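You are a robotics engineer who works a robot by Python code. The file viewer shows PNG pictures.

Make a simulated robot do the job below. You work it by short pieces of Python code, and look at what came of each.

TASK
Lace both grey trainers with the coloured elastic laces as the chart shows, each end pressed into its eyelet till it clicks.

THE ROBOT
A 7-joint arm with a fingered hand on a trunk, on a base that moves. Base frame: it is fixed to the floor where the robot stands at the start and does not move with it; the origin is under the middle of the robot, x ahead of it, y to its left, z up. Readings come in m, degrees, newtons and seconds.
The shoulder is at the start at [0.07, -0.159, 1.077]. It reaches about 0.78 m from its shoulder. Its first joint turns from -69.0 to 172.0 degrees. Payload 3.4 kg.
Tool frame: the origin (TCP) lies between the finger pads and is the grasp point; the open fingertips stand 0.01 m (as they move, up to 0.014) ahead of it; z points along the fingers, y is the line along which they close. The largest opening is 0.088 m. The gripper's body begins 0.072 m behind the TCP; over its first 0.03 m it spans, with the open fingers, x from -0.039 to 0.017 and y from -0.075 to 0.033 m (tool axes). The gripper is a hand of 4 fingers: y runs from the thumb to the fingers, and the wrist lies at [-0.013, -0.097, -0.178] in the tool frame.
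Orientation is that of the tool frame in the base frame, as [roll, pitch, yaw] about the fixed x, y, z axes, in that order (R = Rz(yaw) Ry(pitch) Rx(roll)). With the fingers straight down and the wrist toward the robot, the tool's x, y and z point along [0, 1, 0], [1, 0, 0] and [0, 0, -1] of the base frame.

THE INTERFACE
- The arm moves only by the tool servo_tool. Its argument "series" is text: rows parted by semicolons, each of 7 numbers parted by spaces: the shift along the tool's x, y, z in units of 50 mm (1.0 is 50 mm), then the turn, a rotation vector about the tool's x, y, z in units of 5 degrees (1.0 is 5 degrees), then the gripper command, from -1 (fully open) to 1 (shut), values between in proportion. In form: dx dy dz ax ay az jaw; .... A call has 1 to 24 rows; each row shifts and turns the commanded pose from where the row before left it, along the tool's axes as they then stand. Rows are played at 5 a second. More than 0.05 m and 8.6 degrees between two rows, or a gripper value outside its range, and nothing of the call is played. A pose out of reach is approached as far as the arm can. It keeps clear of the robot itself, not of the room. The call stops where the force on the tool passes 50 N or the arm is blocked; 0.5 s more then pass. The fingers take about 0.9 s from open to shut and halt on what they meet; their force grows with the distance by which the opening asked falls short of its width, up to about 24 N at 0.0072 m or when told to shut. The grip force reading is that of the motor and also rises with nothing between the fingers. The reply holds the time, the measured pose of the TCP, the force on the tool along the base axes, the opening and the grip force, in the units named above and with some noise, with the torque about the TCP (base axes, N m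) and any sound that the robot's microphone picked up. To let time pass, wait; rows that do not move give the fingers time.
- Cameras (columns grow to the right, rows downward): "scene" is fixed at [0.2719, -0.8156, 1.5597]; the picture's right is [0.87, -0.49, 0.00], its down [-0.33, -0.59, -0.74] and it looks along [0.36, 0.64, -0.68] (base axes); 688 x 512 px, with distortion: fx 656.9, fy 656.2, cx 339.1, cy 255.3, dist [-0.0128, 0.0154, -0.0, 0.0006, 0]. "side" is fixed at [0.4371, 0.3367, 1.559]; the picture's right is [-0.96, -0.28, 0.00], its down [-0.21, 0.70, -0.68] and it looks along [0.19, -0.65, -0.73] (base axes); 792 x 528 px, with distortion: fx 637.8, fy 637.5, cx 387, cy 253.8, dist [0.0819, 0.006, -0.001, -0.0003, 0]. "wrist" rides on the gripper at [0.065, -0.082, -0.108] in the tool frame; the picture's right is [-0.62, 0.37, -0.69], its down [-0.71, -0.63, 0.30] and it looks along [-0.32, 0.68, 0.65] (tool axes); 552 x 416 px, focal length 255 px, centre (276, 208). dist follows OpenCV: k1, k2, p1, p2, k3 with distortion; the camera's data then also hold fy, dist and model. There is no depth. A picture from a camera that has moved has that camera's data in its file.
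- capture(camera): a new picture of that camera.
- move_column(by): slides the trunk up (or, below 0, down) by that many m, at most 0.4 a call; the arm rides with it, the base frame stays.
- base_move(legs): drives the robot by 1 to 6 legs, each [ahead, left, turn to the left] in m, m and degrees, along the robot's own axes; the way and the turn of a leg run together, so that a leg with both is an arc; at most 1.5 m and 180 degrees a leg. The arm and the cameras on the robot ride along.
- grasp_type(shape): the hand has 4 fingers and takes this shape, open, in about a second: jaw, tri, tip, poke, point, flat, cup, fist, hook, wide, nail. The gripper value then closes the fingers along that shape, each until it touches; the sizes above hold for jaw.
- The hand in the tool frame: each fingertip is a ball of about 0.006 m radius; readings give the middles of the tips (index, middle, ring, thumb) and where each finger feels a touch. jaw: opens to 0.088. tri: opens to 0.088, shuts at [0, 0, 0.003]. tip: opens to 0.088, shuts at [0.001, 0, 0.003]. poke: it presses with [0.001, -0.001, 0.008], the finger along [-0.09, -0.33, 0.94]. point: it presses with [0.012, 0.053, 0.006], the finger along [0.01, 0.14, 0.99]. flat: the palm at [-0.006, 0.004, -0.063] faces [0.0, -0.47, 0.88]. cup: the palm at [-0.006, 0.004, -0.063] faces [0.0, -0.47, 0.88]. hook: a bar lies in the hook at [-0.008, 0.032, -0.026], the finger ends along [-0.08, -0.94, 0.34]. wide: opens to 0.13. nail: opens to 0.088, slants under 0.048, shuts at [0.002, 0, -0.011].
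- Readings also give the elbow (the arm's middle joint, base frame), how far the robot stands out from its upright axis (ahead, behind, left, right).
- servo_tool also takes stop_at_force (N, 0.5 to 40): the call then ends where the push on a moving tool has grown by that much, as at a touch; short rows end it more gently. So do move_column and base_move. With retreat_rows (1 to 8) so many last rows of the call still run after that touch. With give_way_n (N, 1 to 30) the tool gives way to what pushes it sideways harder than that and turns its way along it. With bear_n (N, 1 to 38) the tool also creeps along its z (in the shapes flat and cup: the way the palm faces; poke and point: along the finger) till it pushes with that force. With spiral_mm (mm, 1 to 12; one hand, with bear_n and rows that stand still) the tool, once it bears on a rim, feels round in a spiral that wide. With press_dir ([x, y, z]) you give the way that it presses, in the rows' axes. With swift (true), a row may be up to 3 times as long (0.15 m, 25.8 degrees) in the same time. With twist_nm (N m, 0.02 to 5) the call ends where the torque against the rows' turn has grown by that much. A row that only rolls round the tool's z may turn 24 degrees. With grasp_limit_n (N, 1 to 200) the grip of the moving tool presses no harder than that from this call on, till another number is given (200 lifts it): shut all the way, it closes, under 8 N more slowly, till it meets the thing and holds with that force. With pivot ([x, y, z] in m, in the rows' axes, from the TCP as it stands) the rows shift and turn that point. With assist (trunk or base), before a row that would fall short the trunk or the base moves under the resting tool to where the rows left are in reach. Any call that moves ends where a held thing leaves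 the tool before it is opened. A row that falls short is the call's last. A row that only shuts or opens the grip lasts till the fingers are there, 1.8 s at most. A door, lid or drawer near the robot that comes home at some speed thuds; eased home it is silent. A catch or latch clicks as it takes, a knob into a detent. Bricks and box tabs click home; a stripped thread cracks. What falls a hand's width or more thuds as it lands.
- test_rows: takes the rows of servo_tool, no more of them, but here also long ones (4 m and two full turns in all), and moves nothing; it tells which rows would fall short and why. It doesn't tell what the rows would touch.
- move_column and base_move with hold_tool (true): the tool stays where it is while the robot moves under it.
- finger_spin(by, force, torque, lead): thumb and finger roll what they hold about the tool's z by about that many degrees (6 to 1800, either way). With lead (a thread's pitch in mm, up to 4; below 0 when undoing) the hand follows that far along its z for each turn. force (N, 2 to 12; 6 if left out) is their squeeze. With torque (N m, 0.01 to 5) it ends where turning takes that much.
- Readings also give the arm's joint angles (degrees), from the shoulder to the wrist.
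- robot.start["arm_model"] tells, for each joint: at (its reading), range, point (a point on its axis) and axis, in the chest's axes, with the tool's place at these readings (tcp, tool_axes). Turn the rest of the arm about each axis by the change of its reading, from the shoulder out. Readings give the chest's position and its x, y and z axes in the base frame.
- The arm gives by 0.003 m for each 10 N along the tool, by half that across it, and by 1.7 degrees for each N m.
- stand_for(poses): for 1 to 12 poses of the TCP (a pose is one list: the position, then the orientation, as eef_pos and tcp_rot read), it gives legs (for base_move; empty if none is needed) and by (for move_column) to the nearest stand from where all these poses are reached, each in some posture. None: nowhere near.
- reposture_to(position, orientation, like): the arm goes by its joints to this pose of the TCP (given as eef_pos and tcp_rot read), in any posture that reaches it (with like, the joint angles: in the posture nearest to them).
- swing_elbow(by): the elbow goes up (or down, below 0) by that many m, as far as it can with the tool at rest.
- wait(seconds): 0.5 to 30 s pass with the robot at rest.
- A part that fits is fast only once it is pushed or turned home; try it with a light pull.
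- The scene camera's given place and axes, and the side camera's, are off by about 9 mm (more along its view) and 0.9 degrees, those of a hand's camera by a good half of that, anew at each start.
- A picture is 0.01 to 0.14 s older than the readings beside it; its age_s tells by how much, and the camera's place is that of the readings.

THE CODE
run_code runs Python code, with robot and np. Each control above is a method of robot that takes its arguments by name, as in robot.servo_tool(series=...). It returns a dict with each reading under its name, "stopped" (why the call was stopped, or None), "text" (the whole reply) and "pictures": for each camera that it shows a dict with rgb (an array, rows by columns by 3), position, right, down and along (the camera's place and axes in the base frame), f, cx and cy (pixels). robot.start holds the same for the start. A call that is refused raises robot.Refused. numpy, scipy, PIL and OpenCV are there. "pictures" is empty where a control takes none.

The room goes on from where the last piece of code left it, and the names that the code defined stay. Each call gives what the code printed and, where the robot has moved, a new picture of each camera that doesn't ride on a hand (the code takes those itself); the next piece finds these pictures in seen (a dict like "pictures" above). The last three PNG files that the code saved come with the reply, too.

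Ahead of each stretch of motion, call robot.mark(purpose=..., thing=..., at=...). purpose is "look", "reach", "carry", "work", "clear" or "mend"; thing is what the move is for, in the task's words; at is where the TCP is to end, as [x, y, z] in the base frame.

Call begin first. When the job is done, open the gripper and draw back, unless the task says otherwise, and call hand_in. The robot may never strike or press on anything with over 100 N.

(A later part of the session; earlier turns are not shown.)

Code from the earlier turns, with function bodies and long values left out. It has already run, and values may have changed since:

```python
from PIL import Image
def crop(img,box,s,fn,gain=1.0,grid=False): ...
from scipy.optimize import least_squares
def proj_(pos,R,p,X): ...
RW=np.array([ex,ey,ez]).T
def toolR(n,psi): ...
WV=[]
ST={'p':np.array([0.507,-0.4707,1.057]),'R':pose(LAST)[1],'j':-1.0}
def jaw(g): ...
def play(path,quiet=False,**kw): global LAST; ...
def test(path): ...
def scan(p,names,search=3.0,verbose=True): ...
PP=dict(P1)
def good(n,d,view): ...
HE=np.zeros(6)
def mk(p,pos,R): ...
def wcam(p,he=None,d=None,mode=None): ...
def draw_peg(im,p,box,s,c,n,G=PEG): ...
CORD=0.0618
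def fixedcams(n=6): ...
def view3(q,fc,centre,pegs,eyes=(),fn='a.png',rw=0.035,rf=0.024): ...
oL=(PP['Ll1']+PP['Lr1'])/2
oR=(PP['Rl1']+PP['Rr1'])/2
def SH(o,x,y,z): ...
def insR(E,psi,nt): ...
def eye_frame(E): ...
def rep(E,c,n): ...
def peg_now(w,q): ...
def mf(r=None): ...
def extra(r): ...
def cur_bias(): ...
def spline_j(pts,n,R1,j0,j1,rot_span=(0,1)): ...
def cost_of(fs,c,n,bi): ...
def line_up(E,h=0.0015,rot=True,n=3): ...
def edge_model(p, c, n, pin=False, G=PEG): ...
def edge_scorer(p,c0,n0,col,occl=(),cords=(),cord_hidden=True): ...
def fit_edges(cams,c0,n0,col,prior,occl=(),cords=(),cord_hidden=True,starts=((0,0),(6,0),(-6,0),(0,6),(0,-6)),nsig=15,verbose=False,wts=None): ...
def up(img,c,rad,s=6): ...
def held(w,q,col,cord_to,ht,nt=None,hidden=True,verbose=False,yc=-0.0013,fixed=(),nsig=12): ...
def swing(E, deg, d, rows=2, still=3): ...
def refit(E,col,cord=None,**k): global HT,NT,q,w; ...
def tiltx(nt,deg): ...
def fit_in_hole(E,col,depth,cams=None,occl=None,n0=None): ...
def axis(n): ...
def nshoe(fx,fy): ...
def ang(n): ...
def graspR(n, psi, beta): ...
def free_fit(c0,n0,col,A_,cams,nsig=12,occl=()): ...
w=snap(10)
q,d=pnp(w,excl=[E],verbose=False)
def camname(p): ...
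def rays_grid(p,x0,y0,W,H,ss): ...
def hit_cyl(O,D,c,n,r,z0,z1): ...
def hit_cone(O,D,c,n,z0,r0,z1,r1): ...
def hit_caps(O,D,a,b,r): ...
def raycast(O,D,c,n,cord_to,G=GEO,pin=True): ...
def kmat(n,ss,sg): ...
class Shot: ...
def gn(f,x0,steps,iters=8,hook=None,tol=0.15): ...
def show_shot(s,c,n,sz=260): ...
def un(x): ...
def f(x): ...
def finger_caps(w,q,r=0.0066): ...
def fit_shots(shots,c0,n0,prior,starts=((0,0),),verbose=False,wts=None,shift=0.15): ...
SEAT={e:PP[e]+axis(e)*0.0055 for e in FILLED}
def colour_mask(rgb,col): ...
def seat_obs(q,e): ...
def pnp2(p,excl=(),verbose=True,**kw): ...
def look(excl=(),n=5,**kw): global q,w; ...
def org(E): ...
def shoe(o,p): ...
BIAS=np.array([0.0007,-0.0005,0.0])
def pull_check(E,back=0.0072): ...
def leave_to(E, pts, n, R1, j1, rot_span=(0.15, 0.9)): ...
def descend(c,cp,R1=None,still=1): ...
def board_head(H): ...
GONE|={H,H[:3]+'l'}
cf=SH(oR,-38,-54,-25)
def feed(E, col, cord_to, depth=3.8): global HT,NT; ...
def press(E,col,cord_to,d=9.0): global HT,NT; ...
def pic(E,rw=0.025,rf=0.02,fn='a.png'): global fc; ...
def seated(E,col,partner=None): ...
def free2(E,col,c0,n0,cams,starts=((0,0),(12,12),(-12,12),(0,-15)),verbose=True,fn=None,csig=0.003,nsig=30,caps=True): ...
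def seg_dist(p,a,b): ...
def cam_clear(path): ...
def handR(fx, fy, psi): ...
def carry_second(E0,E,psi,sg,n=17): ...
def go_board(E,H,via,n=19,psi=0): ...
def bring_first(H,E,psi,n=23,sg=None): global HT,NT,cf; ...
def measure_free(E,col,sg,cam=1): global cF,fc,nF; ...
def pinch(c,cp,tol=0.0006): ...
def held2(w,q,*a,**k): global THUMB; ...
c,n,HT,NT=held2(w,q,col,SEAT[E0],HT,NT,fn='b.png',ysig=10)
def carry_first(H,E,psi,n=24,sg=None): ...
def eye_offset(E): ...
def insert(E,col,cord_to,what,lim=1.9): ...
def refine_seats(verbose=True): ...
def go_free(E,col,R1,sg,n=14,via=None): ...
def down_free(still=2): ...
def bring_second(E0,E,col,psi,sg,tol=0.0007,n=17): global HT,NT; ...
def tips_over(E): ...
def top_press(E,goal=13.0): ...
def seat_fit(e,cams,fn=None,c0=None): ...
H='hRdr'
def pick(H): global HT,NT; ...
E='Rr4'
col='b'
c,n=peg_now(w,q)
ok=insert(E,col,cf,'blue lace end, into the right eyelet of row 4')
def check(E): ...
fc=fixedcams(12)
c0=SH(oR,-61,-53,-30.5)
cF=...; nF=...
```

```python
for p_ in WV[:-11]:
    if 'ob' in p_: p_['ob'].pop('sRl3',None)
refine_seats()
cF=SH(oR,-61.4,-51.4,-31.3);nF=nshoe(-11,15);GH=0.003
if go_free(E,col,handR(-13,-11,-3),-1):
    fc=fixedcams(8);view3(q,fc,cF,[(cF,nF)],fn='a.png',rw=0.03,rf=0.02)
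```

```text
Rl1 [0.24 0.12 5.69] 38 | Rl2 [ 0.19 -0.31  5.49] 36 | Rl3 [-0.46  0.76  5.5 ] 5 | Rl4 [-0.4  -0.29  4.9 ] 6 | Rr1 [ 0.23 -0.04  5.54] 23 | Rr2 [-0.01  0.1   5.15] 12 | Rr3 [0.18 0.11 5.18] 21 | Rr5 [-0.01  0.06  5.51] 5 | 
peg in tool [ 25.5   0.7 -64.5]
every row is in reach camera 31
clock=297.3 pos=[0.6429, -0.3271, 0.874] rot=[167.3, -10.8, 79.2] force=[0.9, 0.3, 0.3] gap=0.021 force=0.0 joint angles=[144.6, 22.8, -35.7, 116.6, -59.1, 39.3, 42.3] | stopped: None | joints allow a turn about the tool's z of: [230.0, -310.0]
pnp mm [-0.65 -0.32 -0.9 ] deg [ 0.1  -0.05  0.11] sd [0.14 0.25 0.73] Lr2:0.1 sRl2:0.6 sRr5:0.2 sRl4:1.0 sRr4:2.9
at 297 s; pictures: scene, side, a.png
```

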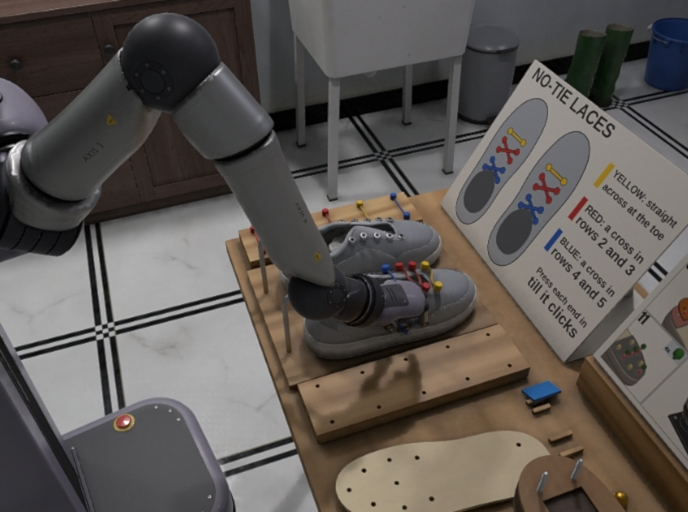

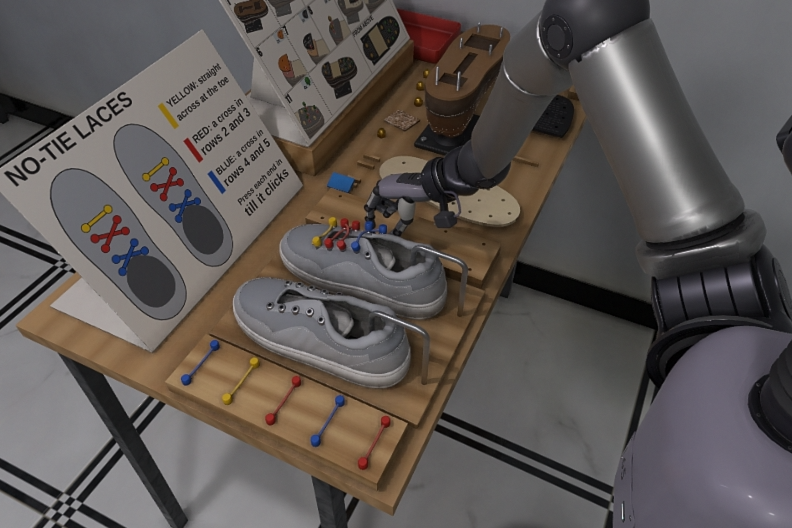

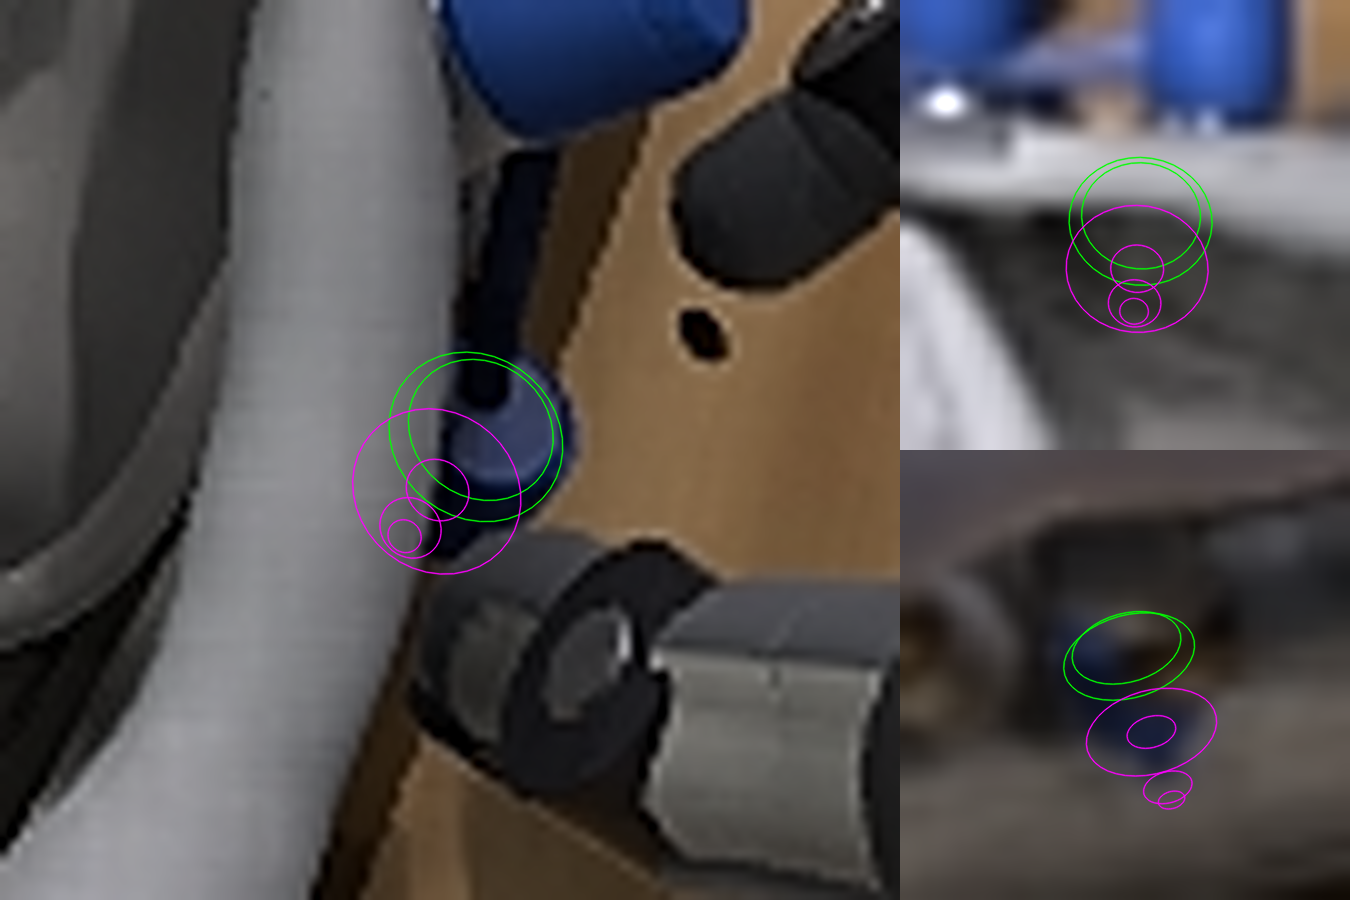

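```python
def solve_d(p):
    ob=p['ob'];X=np.array([SEAT[k[1:]] if k[0]=='s' else PP[k] for k in ob]);UV=np.array([v[1] for v in ob.values()]);sg=np.array([v[2] for v in ob.values()]);d=np.zeros(6)
    def ff(d,c):
        r=(proj_(*wcam(p,HE,d),p,X)-UV)/sg[:,None];m=np.linalg.norm(r,axis=1)+1e-9;r=r*(c*np.sqrt(np.log1p((m/c)**2))/m)[:,None]
        return np.r_[r.ravel(),d[:3]/0.0015,d[3:]/np.radians(0.25)]
    for c in (5,1.5): d=least_squares(ff,d,args=(c,),x_scale=0.001).x
    return mk(p,*wcam(p,HE,d)),d
HOLE0={}
def add_holes(B):
    o=oR if B=='R' else oL;sg=-1 if B=='R' else 1;z=-55.1-4.95 if B=='R' else -54.4-4.95
    for k,s in enumerate('abcde'):
        for e in 'lr':
            if 'h'+B+s+e in GONE and 'o'+B+s+e not in PP:
                inner=(e=='l')==(B=='R');PP['o'+B+s+e]=SH(o,-203.55+65.82*k,sg*(81.7 if inner else 142.1),z);HOLE0['o'+B+s+e]=PP['o'+B+s+e].copy()
add_holes('R');holes=[k for k in PP if k[0]=='o']
vs=[p for p in WV if 'ob' in p and len(p['ob'])>=3][-50:]
for p_ in vs:
    q_,d_=solve_d(p_);det=scan(q_,holes,1.5,False)
    for k_,e_ in det.items():
        if good(k_,e_,9) and np.linalg.norm(e_['c']-e_['pred'])<2 and 'h'+k_[1:] not in p_['ob']: p_['ob'][k_]=(PP[k_],e_['c'],0.3)
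def refine_seats(verbose=True,last=50):
    free=lambda k:k[0] in 'so'
    vs=[p for p in WV if 'ob' in p and any(free(k) for k in p['ob']) and len(p['ob'])>=4][-last:];names=sorted({k for p in vs for k in p['ob'] if free(k)})
    P0=np.array([PP[k[1:]]+axis(k[1:])*0.0054 if k[0]=='s' else HOLE0[k] for k in names]);ns=len(names)
    from scipy.sparse import lil_matrix
    def fv(p,d,P):
        X=np.array([P[names.index(k)] if free(k) else v[0] for k,v in p['ob'].items()]);UV=np.array([v[1] for v in p['ob'].values()]);sg=np.array([v[2] if k[0]!='s' else .35 for k,v in p['ob'].items()])
        return np.r_[((proj_(*wcam(p,HE,d),p,X)-UV)/sg[:,None]).ravel(),d[:3]/0.0015,d[3:]/np.radians(.25)]
    def f(x):
        P=P0+x[:3*ns].reshape(-1,3);return np.concatenate([x[:3*ns]/0.0005]+[fv(p,x[3*ns+6*i:3*ns+6*i+6],P) for i,p in enumerate(vs)])
    x=np.zeros(3*ns+6*len(vs));sp=lil_matrix((len(f(x)),len(x)));sp[:,:3*ns]=1;k=3*ns
    for i,p in enumerate(vs): m=2*len(p['ob'])+6;sp[k:k+m,3*ns+6*i:3*ns+6*i+6]=1;k+=m
    s=least_squares(f,x,loss='soft_l1',x_scale=0.001,jac_sparsity=sp,max_nfev=40)
    for k,P,dx in zip(names,P0,s.x[:3*ns].reshape(-1,3)):
        if k[0]=='s': SEAT[k[1:]]=P+dx;v=(P+dx-PP[k[1:]])@eye_frame(k[1:])
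        else: PP[k]=P+dx;v=dx@RW
        if verbose: print(k,np.round(v*1000,1),sum(k in p['ob'] for p in vs),end=' | ')
    print()
refine_seats();look(n=8)
box=(200,150,400,320);im=crop(w['rgb'],box,5,None,1.5)
for e in SEAT: draw_peg(im,q,box,5,SEAT[e],axis(e))
draw_peg(im,q,box,5,cF,nF);Image.fromarray(im).save('a.png')
```

```text
oRbl [ 0.2  0.1 -0.4] 13 | oRbr [ 0.2 -0.2 -0.2] 31 | oRcl [ 0.1  0.3 -0.1] 6 | oRcr [-0.  0.  0.] 2 | oRdl [ 0.2  0.3 -0.2] 6 | oRel [ 0.1  0.3 -0.1] 42 | oRer [ 0.2 -0.2 -0.1] 27 | sRl1 [0.2 0.1 5.7] 36 | sRl2 [ 0.2 -0.3  5.5] 37 | sRl3 [-0.5  0.8  5.5] 5 | sRl4 [-0.4 -0.3  5.3] 7 | sRr1 [ 0.2 -0.   5.5] 22 | sRr2 [-0.   0.1  5.1] 12 | sRr3 [0.2 0.1 5.2] 21 | sRr4 [0.2 0.3 7. ] 1 | sRr5 [-0.  -0.   5.5] 6 | 
pnp mm [-0.73 -0.44 -0.68] deg [ 0.   -0.11  0.13] sd [0.09 0.1  0.15] Lr2:0.1 oRcl:0.1 oRcr:0.1 oRdl:0.1 oRel:0.0 sRl2:0.6 sRr5:0.1 sRl4:0.3 sRr4:0.9
at 297 s; pictures: a.png
```

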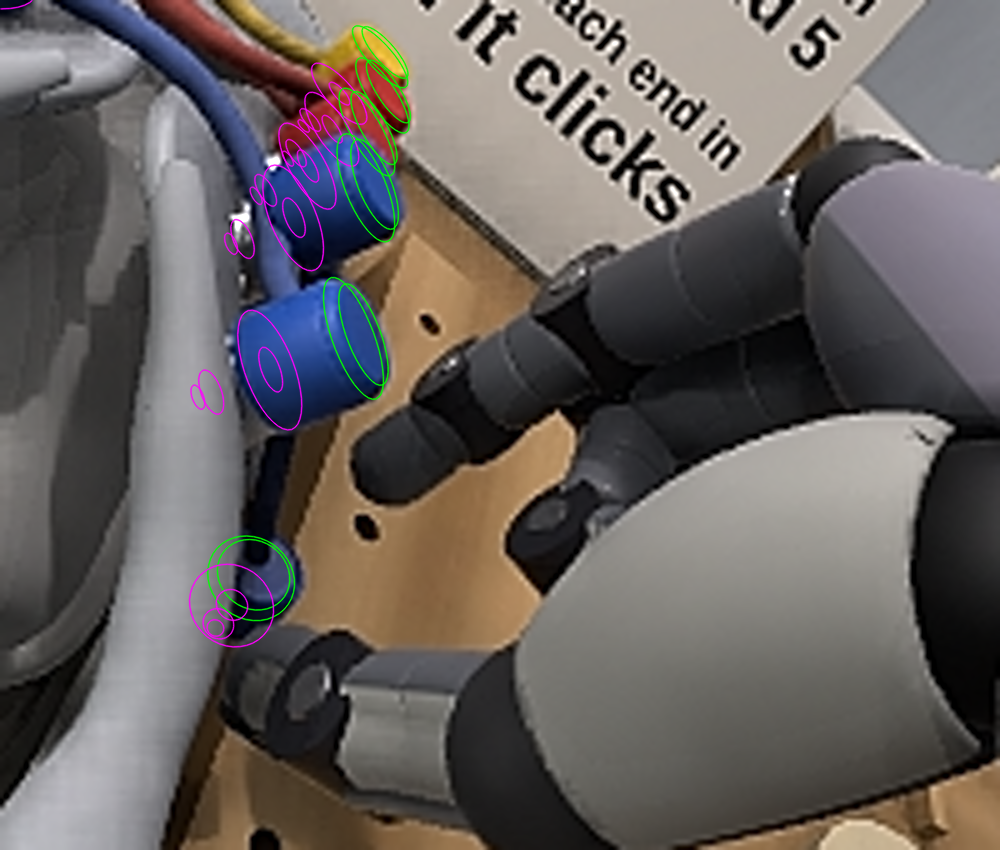

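```python
def free_wrist(E,col,c0,n0,occl,csig=0.0012,nsig=8):
    A=SEAT[E];S=Shot(q,c0,n0,col,A,wood=col!='b',caps=finger_caps(w,q),occl=occl)
    c,n,res,of=fit_shots([S],c0,n0,lambda c_,n_:[(np.linalg.norm(c_-A)-CORD)/0.0006,*((c_-c0)/csig),*(np.degrees(n_-n0)/nsig)])
    print(round(res[0][0],1),shoe(org(E),c),ang(n),round(np.linalg.norm(c-A)*1000,1));Image.fromarray(show_shot(S,c,n,220)).save('b.png');return c,n
rim=np.array([[248.6,240],[247.6,266],[244,281],[225,281],[225,240]],float)
cF,nF=free_wrist(E,col,cF+np.array([0,-.0007,.001]),nF,[rim])
down_free();fc=fixedcams(8);view3(q,fc,cF,[(cF,nF)],fn='a.png',rw=0.03,rf=0.02)
```

```text
116.9 [-61.1 -51.5 -29.9] [-9.4 13.8] 61.6
to go (tool) [ 0.8  0.8 15.7]
[-0.6  -0.67  0.9 ] None [0.001, 0.0168, 0.0032] [-0.0015, -0.016, 0.0027]
pnp mm [0.11 0.09 0.39] deg [-0.11  0.01  0.08] sd [0.09 0.09 0.32] oRcl:0.1 oRcr:0.1 oRdl:0.2 sRr5:0.3 sRl4:0.1 sRr4:0.8
contact point in tool [ 0.51 -0.81  2.59]
at 299 s; pictures: scene, side, b.png, a.png
```

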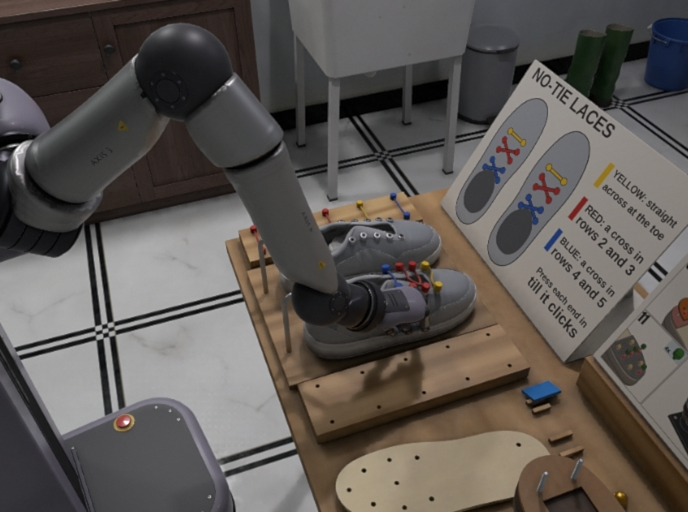

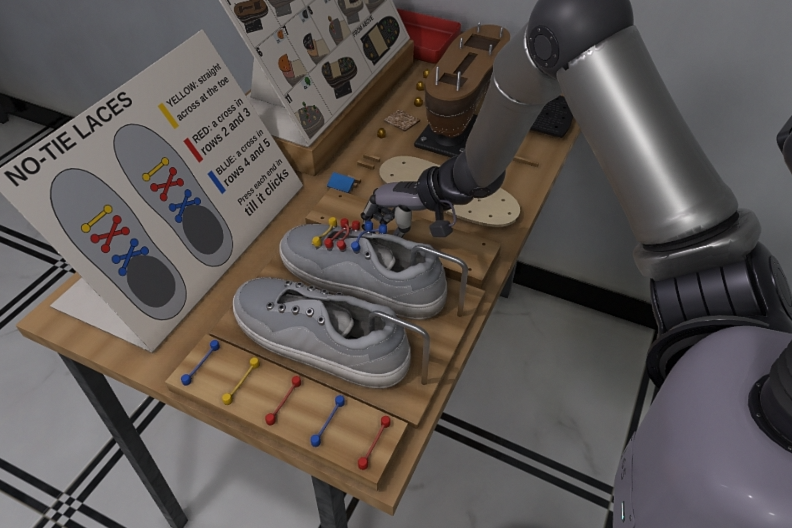

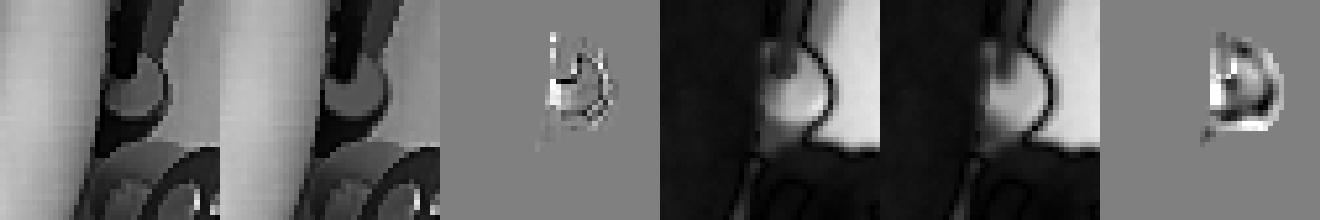

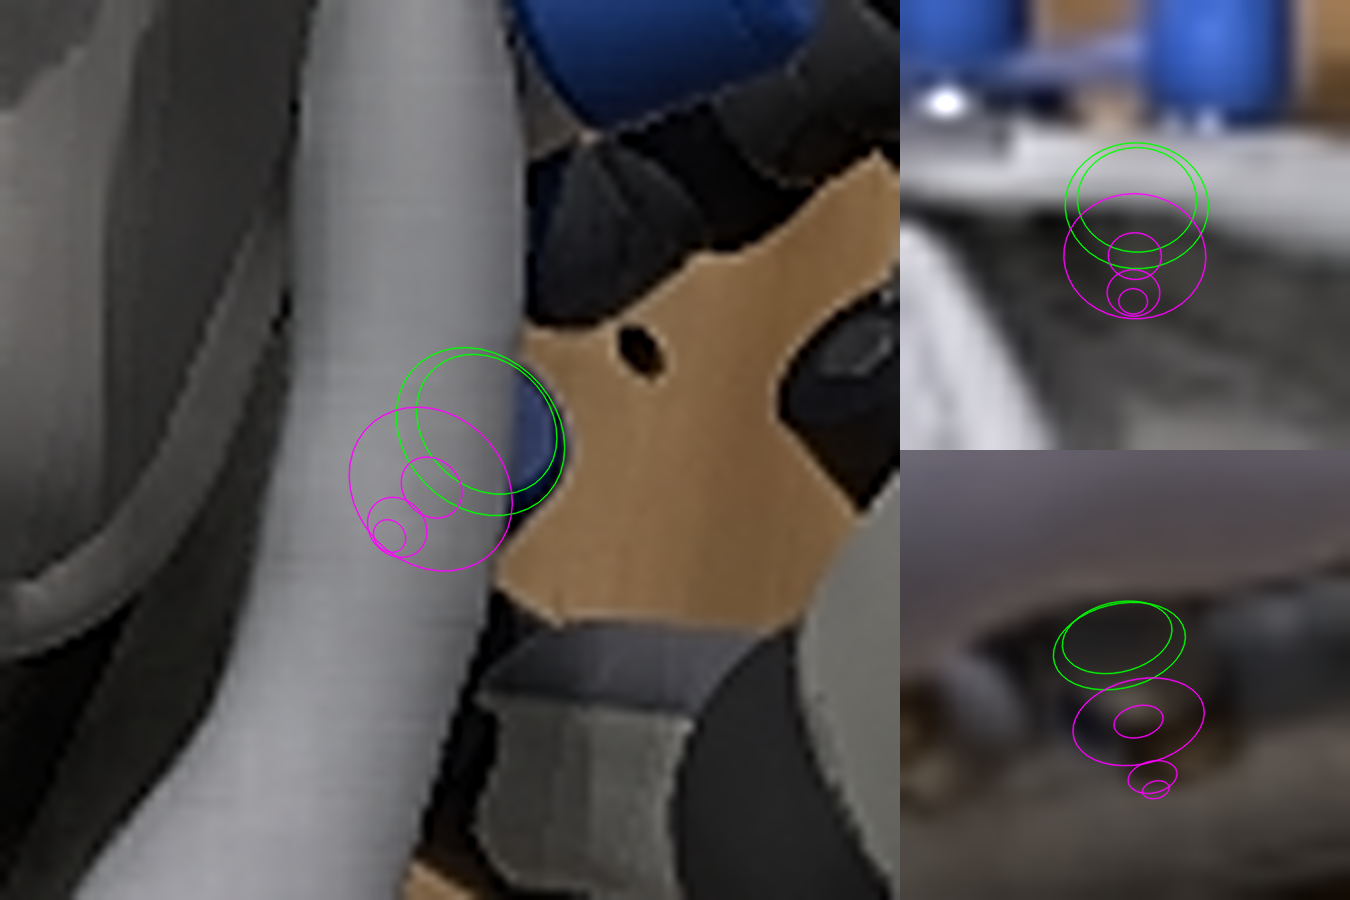

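```python
E0,E='Rr4','Rl5'
ok=bring_second(E0,E,col,-56,-1,tol=0.001)
```

```text
centring by [ 0.  0. -0.]
pinch 0.0056 4.3 None [] [0.0014, 0.0086, 0.004] [-0.0013, -0.012, 0.0025] [[0.0007, 0.0045, 0.004], None, None, [0.001, -0.008, 0.0033]]
cord [61, 57, 52, 47, 41, 36, 32, 30, 29, 30, 34, 41, 47, 52, 55, 57, 58, 58] camera 33
would fall short: row 14 (row 14: the arm would meet the robot's body; short by 0.007 m and 2.0 degrees; another posture of the arm reaches the last pose; with assist the robot looks for a place from which the rows are in reach)
would fall short: row 14 (row 14: the arm would meet the robot's body; short by 0.007 m and 2.0 degrees; another posture of the arm reaches the last pose; with assist the robot looks for a place from which the rows are in reach)
fingertips at the last pose, as now bent (base frame): [[0.648, -0.247, 0.922], [0.627, -0.23, 0.966], [0.612, -0.232, 0.969], [0.638, -0.23, 0.917]]
at 301 s; pictures: scene, side
```

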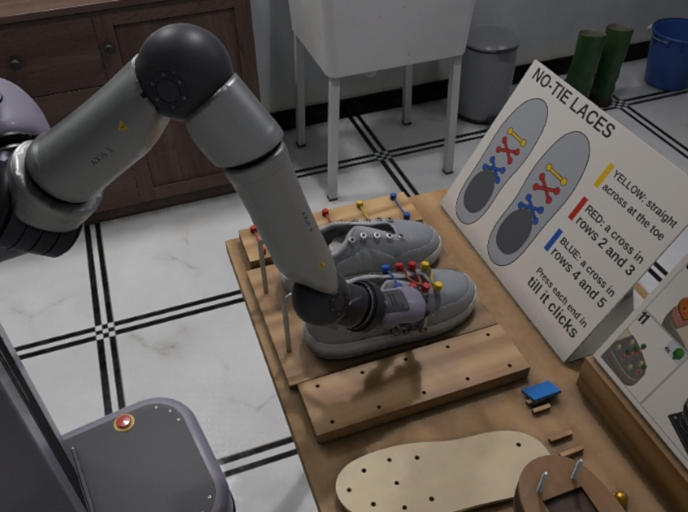

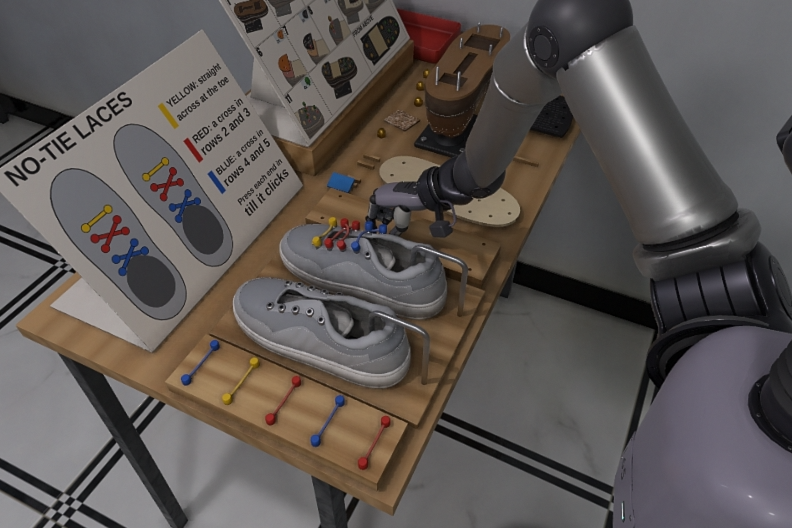

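```python
import io,contextlib
def quiet(f,*a,**k):
    with contextlib.redirect_stdout(io.StringIO()): return f(*a,**k)
for psi in (-56,-52,-48,30,35):
    for n_ in (17,22):
        path=quiet(carry_second,E0,E,psi,-1,n_);pe,Re,_=path[-1];path=path[:-1]+[(pe-axis(E)*0.02,Re,1.0)]
        print(psi,n_,cam_clear(path),test(path).split('\n')[0][:150])
```

```text
-56 17 33 would fall short: row 14 (row 14: the arm would meet the robot's body; short by 0.007 m and 2.0 degrees; another posture of the arm reaches the last p
-56 22 32 every row is in reach
-52 17 33 would fall short: row 14 (row 14: the arm would meet the robot's body; short by 0.007 m and 2.0 degrees; another posture of the arm reaches the last p
-52 22 32 would fall short: row 19 (row 19: the arm would meet the robot's body; short by 0.005 m and 1.0 degrees; another posture of the arm reaches the last p
-48 17 33 would fall short: row 14 (row 14: the arm would meet the robot's body; short by 0.004 m and 1.0 degrees; another posture of the arm reaches the last p
-48 22 32 would fall short: row 19 (row 19: the arm would meet the robot's body; short by 0.005 m and 1.0 degrees; another posture of the arm reaches the last p
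30 17 33 every row is in reach
30 22 32 every row is in reach
35 17 33 every row is in reach
35 22 32 every row is in reach
at 301 s; pictures: scene, side
```

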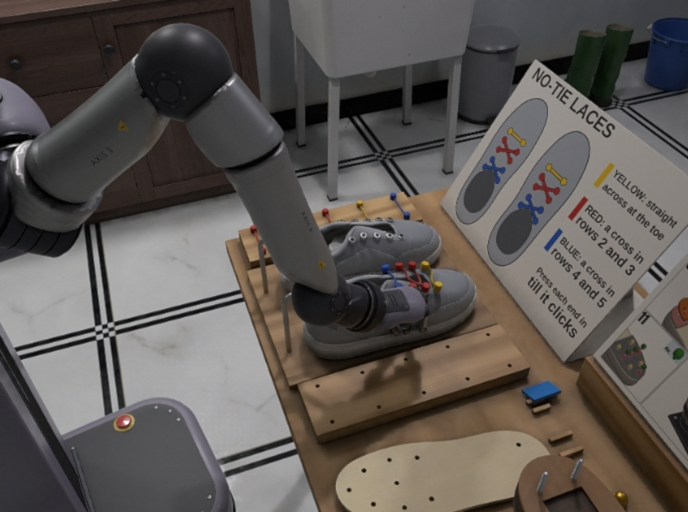

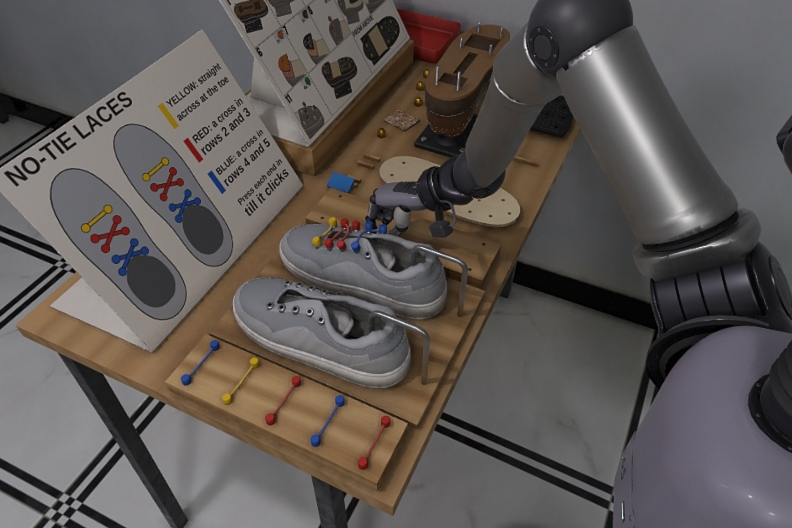

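```python
def carry_over(E0,E,col,psi,sg,n=17):
    global HT,NT
    nm={'r':'red','b':'blue','y':'yellow'}[col]
    path=carry_second(E0,E,psi,sg,n);t=test(path);print(t.split('\n')[0])
    if not t.startswith('every row') or cam_clear(path)<16: print(t);return False
    robot.mark(purpose='carry',thing='free end of the '+nm+' lace',at=list(path[-1][0]))
    r=play(path);print(extra(r),r['fingertips'][0],r['fingertips'][3])
    if r['stopped']: return False
    look(excl=[E]);c,n_,HT,NT=held2(w,q,col,SEAT[E0],HT,NT,fn='b.png',ysig=10);rep(E,c,n_);pic(E);return True
ok=carry_over(E0,E,col,42,-1)
```

```text
cord [61, 57, 52, 47, 41, 36, 32, 30, 29, 30, 34, 41, 47, 52, 55, 57, 58, 58] camera 33
every row is in reach
clock=304.2 pos=[0.6479, -0.2393, 0.9227] rot=[-160.1, -10.1, 115.6] force=[0.0, 1.1, 0.9] gap=0.0064 force=3.7 joint angles=[136.1, -1.5, -36.3, 94.1, -125.4, 59.8, 95.6] | stopped: None | touch: [[0.0008, 0.0044, 0.0026], -, -, [0.0001, -0.0084, 0.0027]] / joints allow a turn about the tool's z of: [30.0, -90.0]
[] [0.0006, 0.0081, 0.0033] [-0.0009, -0.0123, 0.0035]
pnp mm [-1.24 -0.14  0.07] deg [-0.11 -0.04  0.07] sd [0.09 0.11 0.15] Ll1:0.1 Ll2:0.1 Ll3:0.2 Ll4:0.1 Ll5:0.6 Lr1:0.1 Lr2:0.1 Lr3:0.1 Lr4:0.1 Lr5:0.0 hLcl:0.3 hLcr:0.3 hLdl:0.1 hLdr:0.4 hLel:0.4 hLer:0.1 oRcl:0.1 oRdl:0.1 oRel:0.0 oRer:0.0 sRr5:0.1 sRr4:0.9
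     76.5 [-0.92 -1.56  5.16] [24.2 -2.1]
     76.7 [-0.88 -1.61  5.12] [23.9 -1.9]
     76.8 [-0.86 -1.65  5.05] [24.3 -2.1]
Rl5 tip (eyelet axes) [ 1.24 -0.74  6.75] tilt [-3.  -2.3] centre [ 0.6 -1.3 19.7]
at 304 s; pictures: scene, side, b.png, a.png
```

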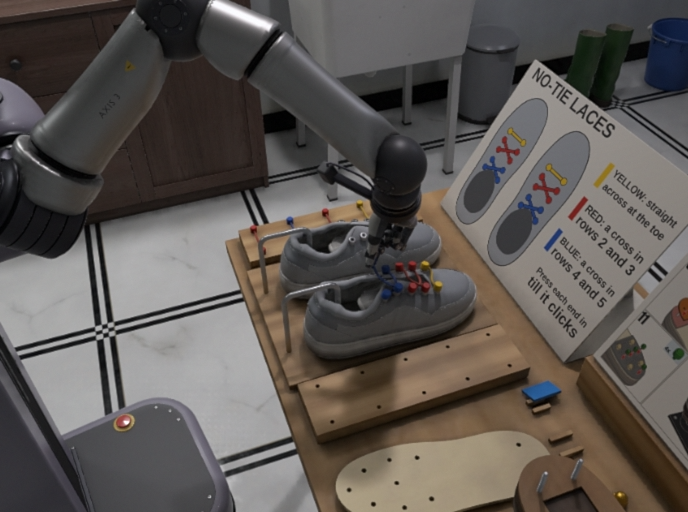

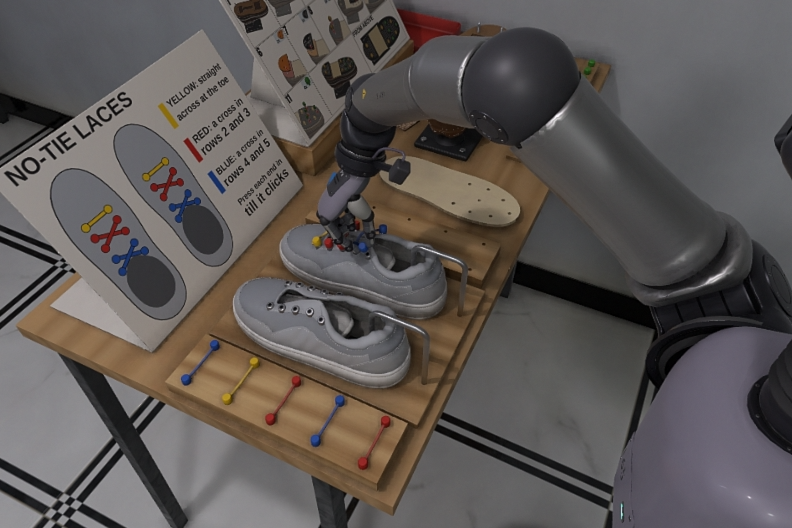

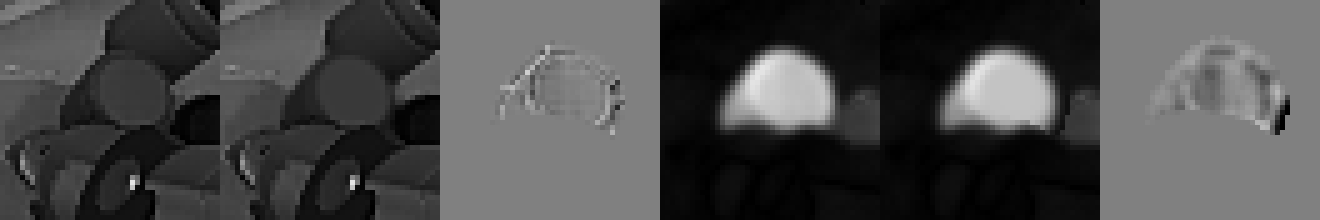

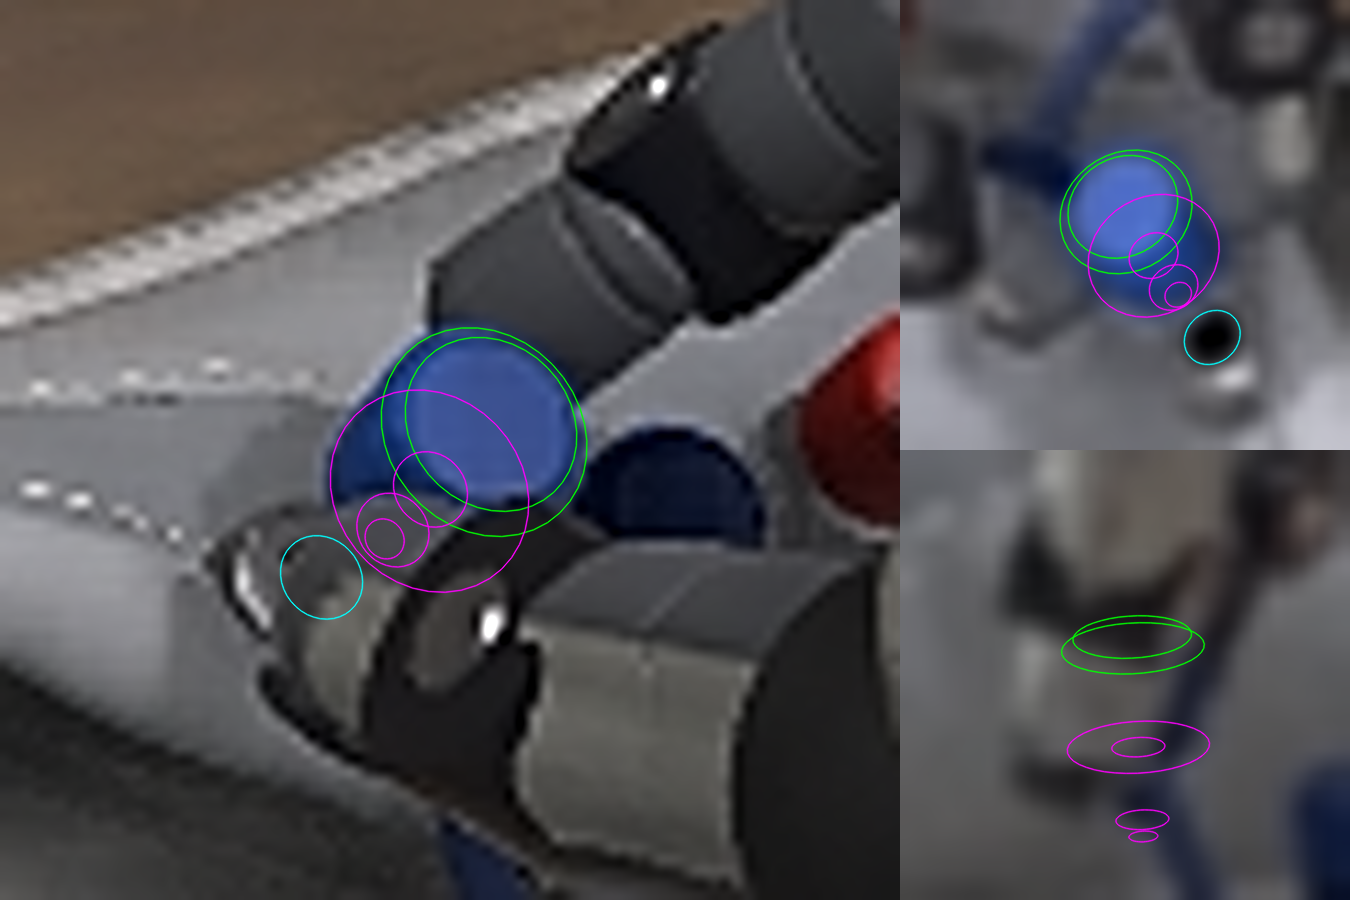

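```python
ok=insert(E,col,SEAT[E0],'free end of the blue lace, into the left eyelet of row 5');print(ok);pic(E)
```

```text
Rl5 tip (eyelet axes) [-0.49  0.12  2.6 ] tilt [ 0.  -0.2] centre [-0.5  0.1 15.6]
F [0.61 0.45 2.84] 8.9 0.0046 None [] [-0.0003, 0.0072, 0.0045] [-0.0007, -0.0118, 0.0027]
     66.6 [-0.65 -1.58  4.51] [26.1 -3. ]
Rl5 tip (eyelet axes) [ 0.66  0.32 -3.01] tilt [-1.9  0.5] centre [ 0.2  0.4 10. ]
offset from the pinch line 0.27
push [-0.11 -0.22 -9.8 ] F [-0.12 -1.96 14.08] grip 9.4 0.004 None ['touch: [[0.0024, 0.0044, 0.0043], -, -, [0.0, -0.0077, 0.0038]]']
[0.0034, 0.0065, 0.0041] [-0.0011, -0.0114, 0.0028]
     72.8 [ 1.19 -1.6   2.95] [35. -5.]
Rl5 tip (eyelet axes) [ 0.56  0.12 -4.61] tilt [-9.7  5.6] centre [-1.6  1.4  8.1]
False
at 309 s; pictures: scene, side, a.png
```

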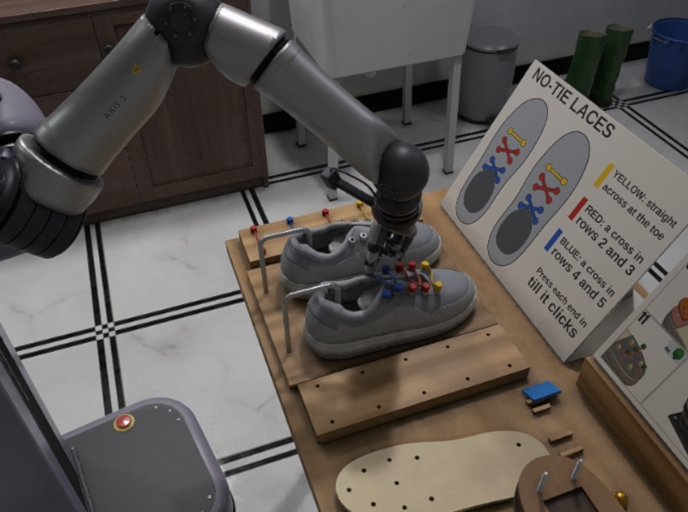

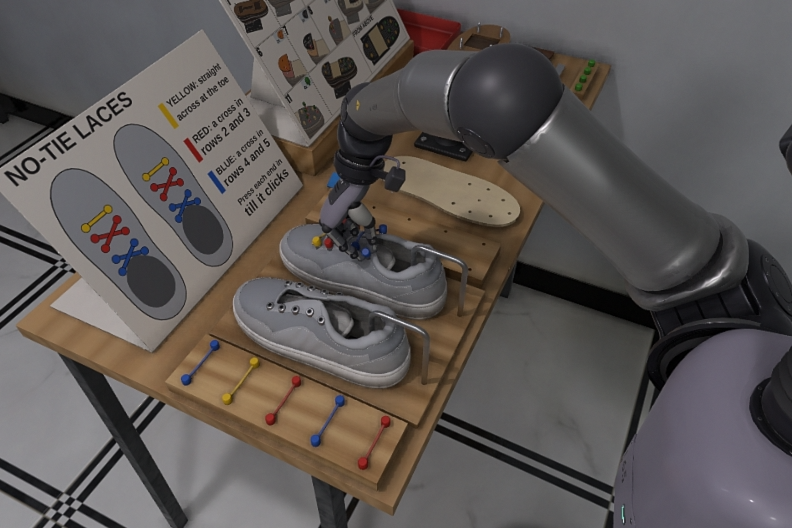

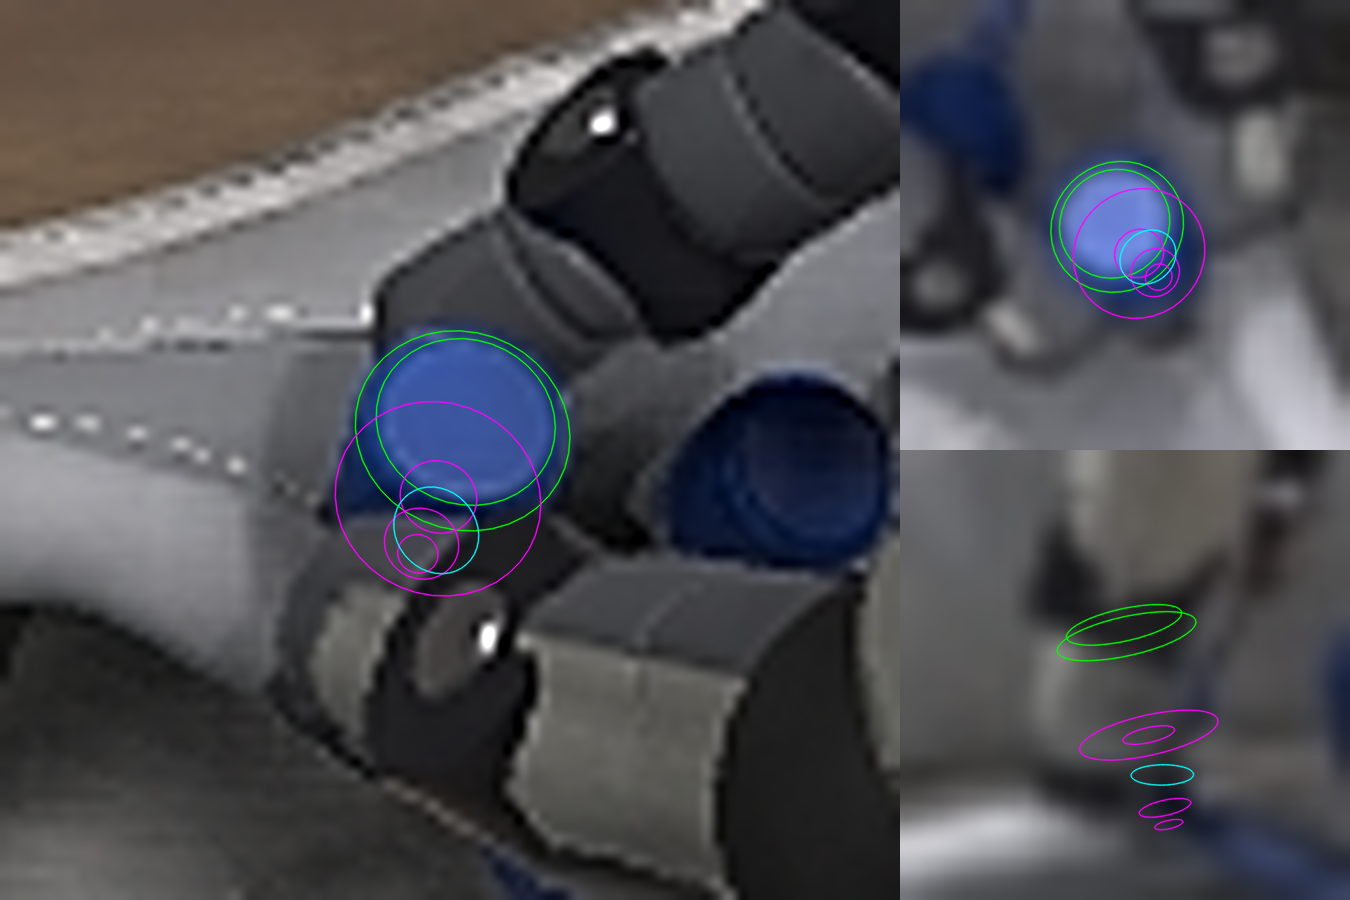

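```python
a=axis(E);p=ST['p'].copy();R=ST['R']
robot.mark(purpose='work',thing='blue lace end in the left eyelet of row 5, pressed from the top',at=list(p+a*0.012))
r=play([(p+a*s,R,1.0) for s in (.004,.0075,.0075,.0075)],quiet=True);print(np.round(mf()@eye_frame(E),2),r['fingertips'][0],r['fingertips'][3])
look(excl=[E],verbose=False);c,n,HT,NT=held2(w,q,col,SEAT[E0],HT,NT,starts=((0,0),(6,-6)),xsig=12,ysig=6);rep(E,c,n);pic(E)
```

```text
[ 0.53 -0.15  4.75] [0.0034, 0.0065, 0.0041] [-0.0006, -0.0103, 0.0021]
     50.0 [ 0.52 -1.42  4.05] [32.  -5.2]
     52.1 [ 0.9  -1.88  3.37] [32.  -5.9]
Rl5 tip (eyelet axes) [ 0.49  0.25 -4.65] tilt [-7.6  3.3] centre [-1.2  1.   8.2]
at 309 s; pictures: scene, side, a.png
```

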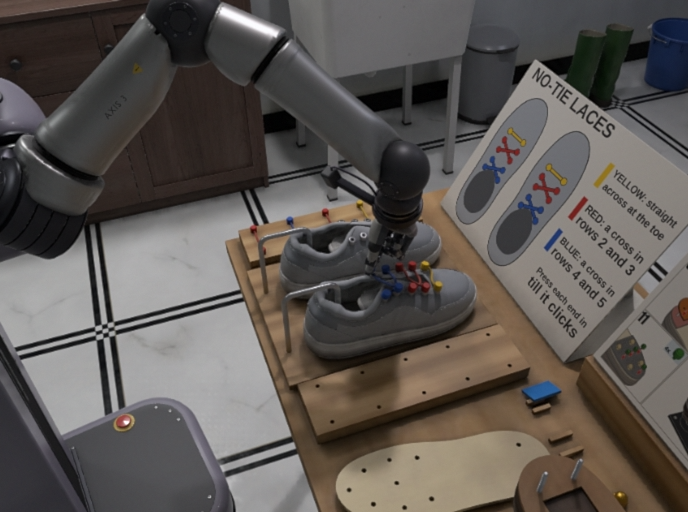

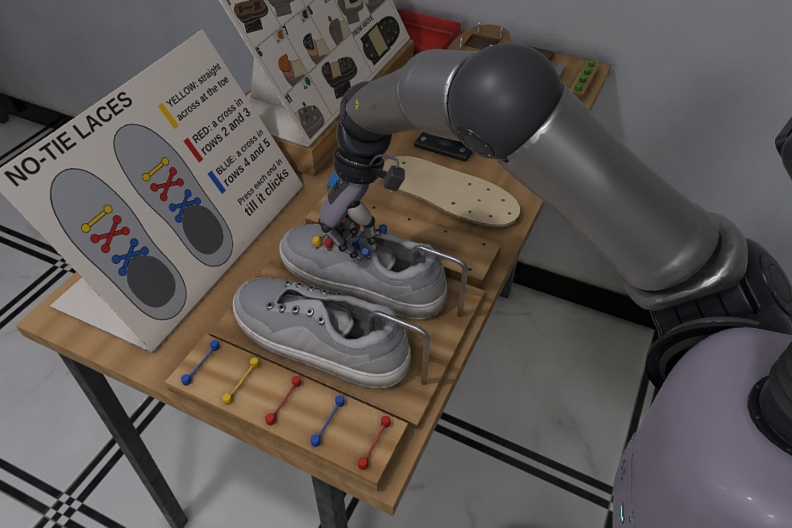

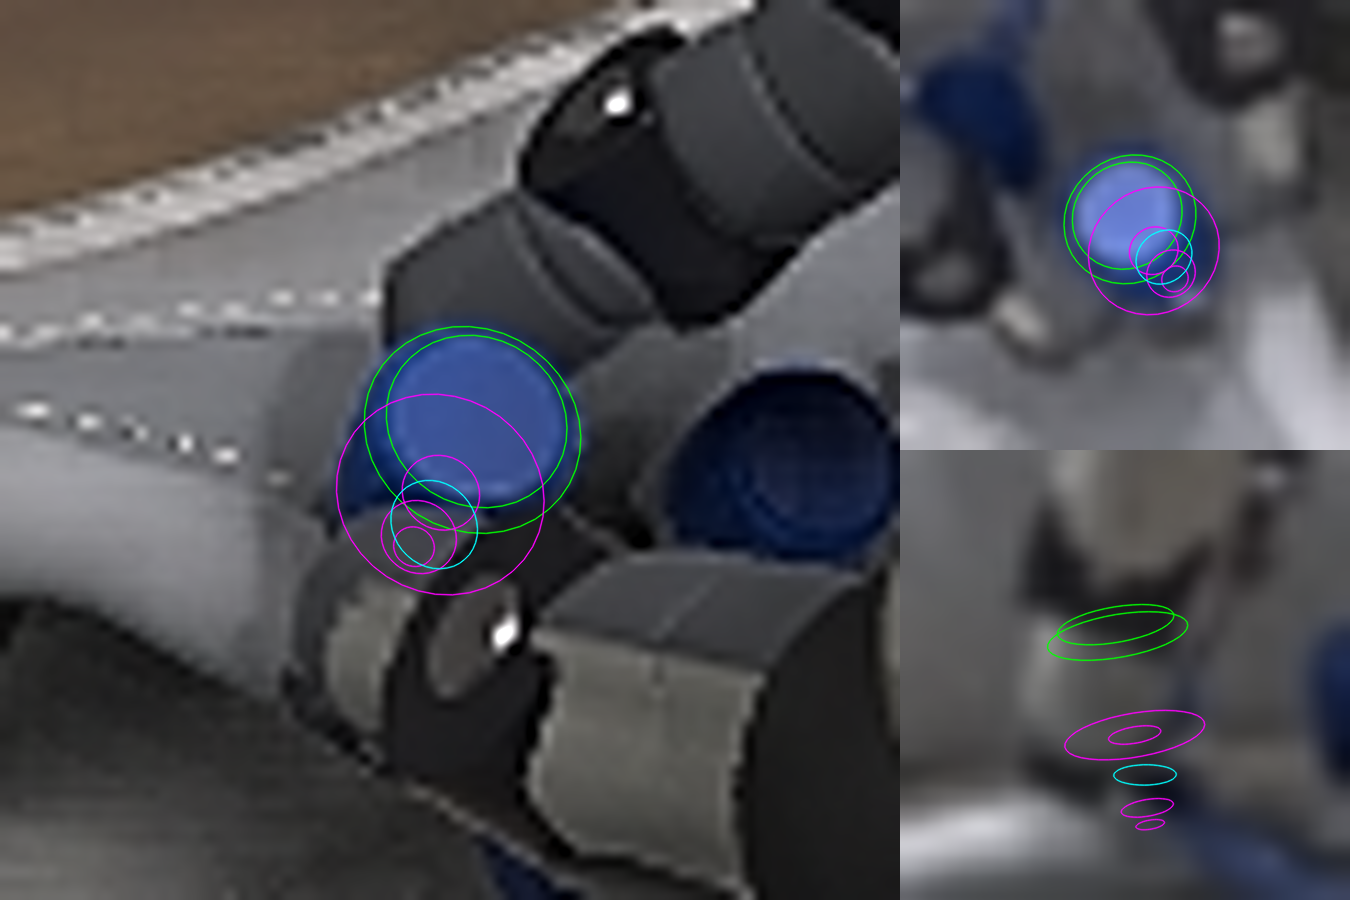

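```python
p=ST['p'].copy();R=ST['R'];F_=eye_frame(E);jo=jaw(.018);p1=p+F_@np.array([.001,-.0008,.003])
TM=np.array([0.0012,-0.0012,0.003]);b=cur_bias()
R1=toolR(a,42);p2=PP[E]+a*0.027-R1@TM-BIAS
path=[(p1,R,1.0),(p1,R,jo)]+spline_j([p1,p1+a*0.009,p2],6,R1,jo,jo,rot_span=(.15,1))+[(p2,R1,1.0)]
print(test(path).split('\n')[0])
r=play(path[:2],quiet=True);r=play(path[2:],grasp_limit_n=4);print(r['fingertips'],extra(r))
look(excl=[E]);print(np.round(tips_over(E),1));fc=fixedcams(8);view3(q,fc,PP[E]+a*.009,[(PP[E]+a*.0085,a)],fn='a.png',rw=0.025,rf=0.02)
```

```text
every row is in reach
clock=313.7 pos=[0.6459, -0.2366, 0.9277] rot=[-158.2, 12.6, 124.2] force=[0.3, -1.1, 0.1] gap=0.0 force=4.5 joint angles=[143.9, -13.3, -31.8, 109.1, -121.0, 37.6, 81.7] | stopped: None | joints allow a turn about the tool's z of: [10.0, -160.0]
[[0.0012, 0.0043, 0.0033], [-0.0074, -0.0028, -0.0425], [-0.0211, -0.0058, -0.0494], [-0.0005, -0.0029, 0.0029]] []
pnp mm [-0.04  0.08 -1.11] deg [-0.07  0.09 -0.02] sd [0.09 0.11 0.17] Ll1:0.0 Ll2:0.1 Ll4:0.0 Ll5:0.6 Lr1:0.1 Lr2:0.1 Lr3:0.1 Lr4:0.1 Lr5:0.0 hLdr:0.4 hLel:0.4 hLer:0.1 oRcr:0.1 oRdr:0.1 oRer:0.0 sRr3:0.1 sRr5:0.0 sRr4:0.8
[ 0.8  0.5 26.1]
at 314 s; pictures: scene, side, a.png
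```

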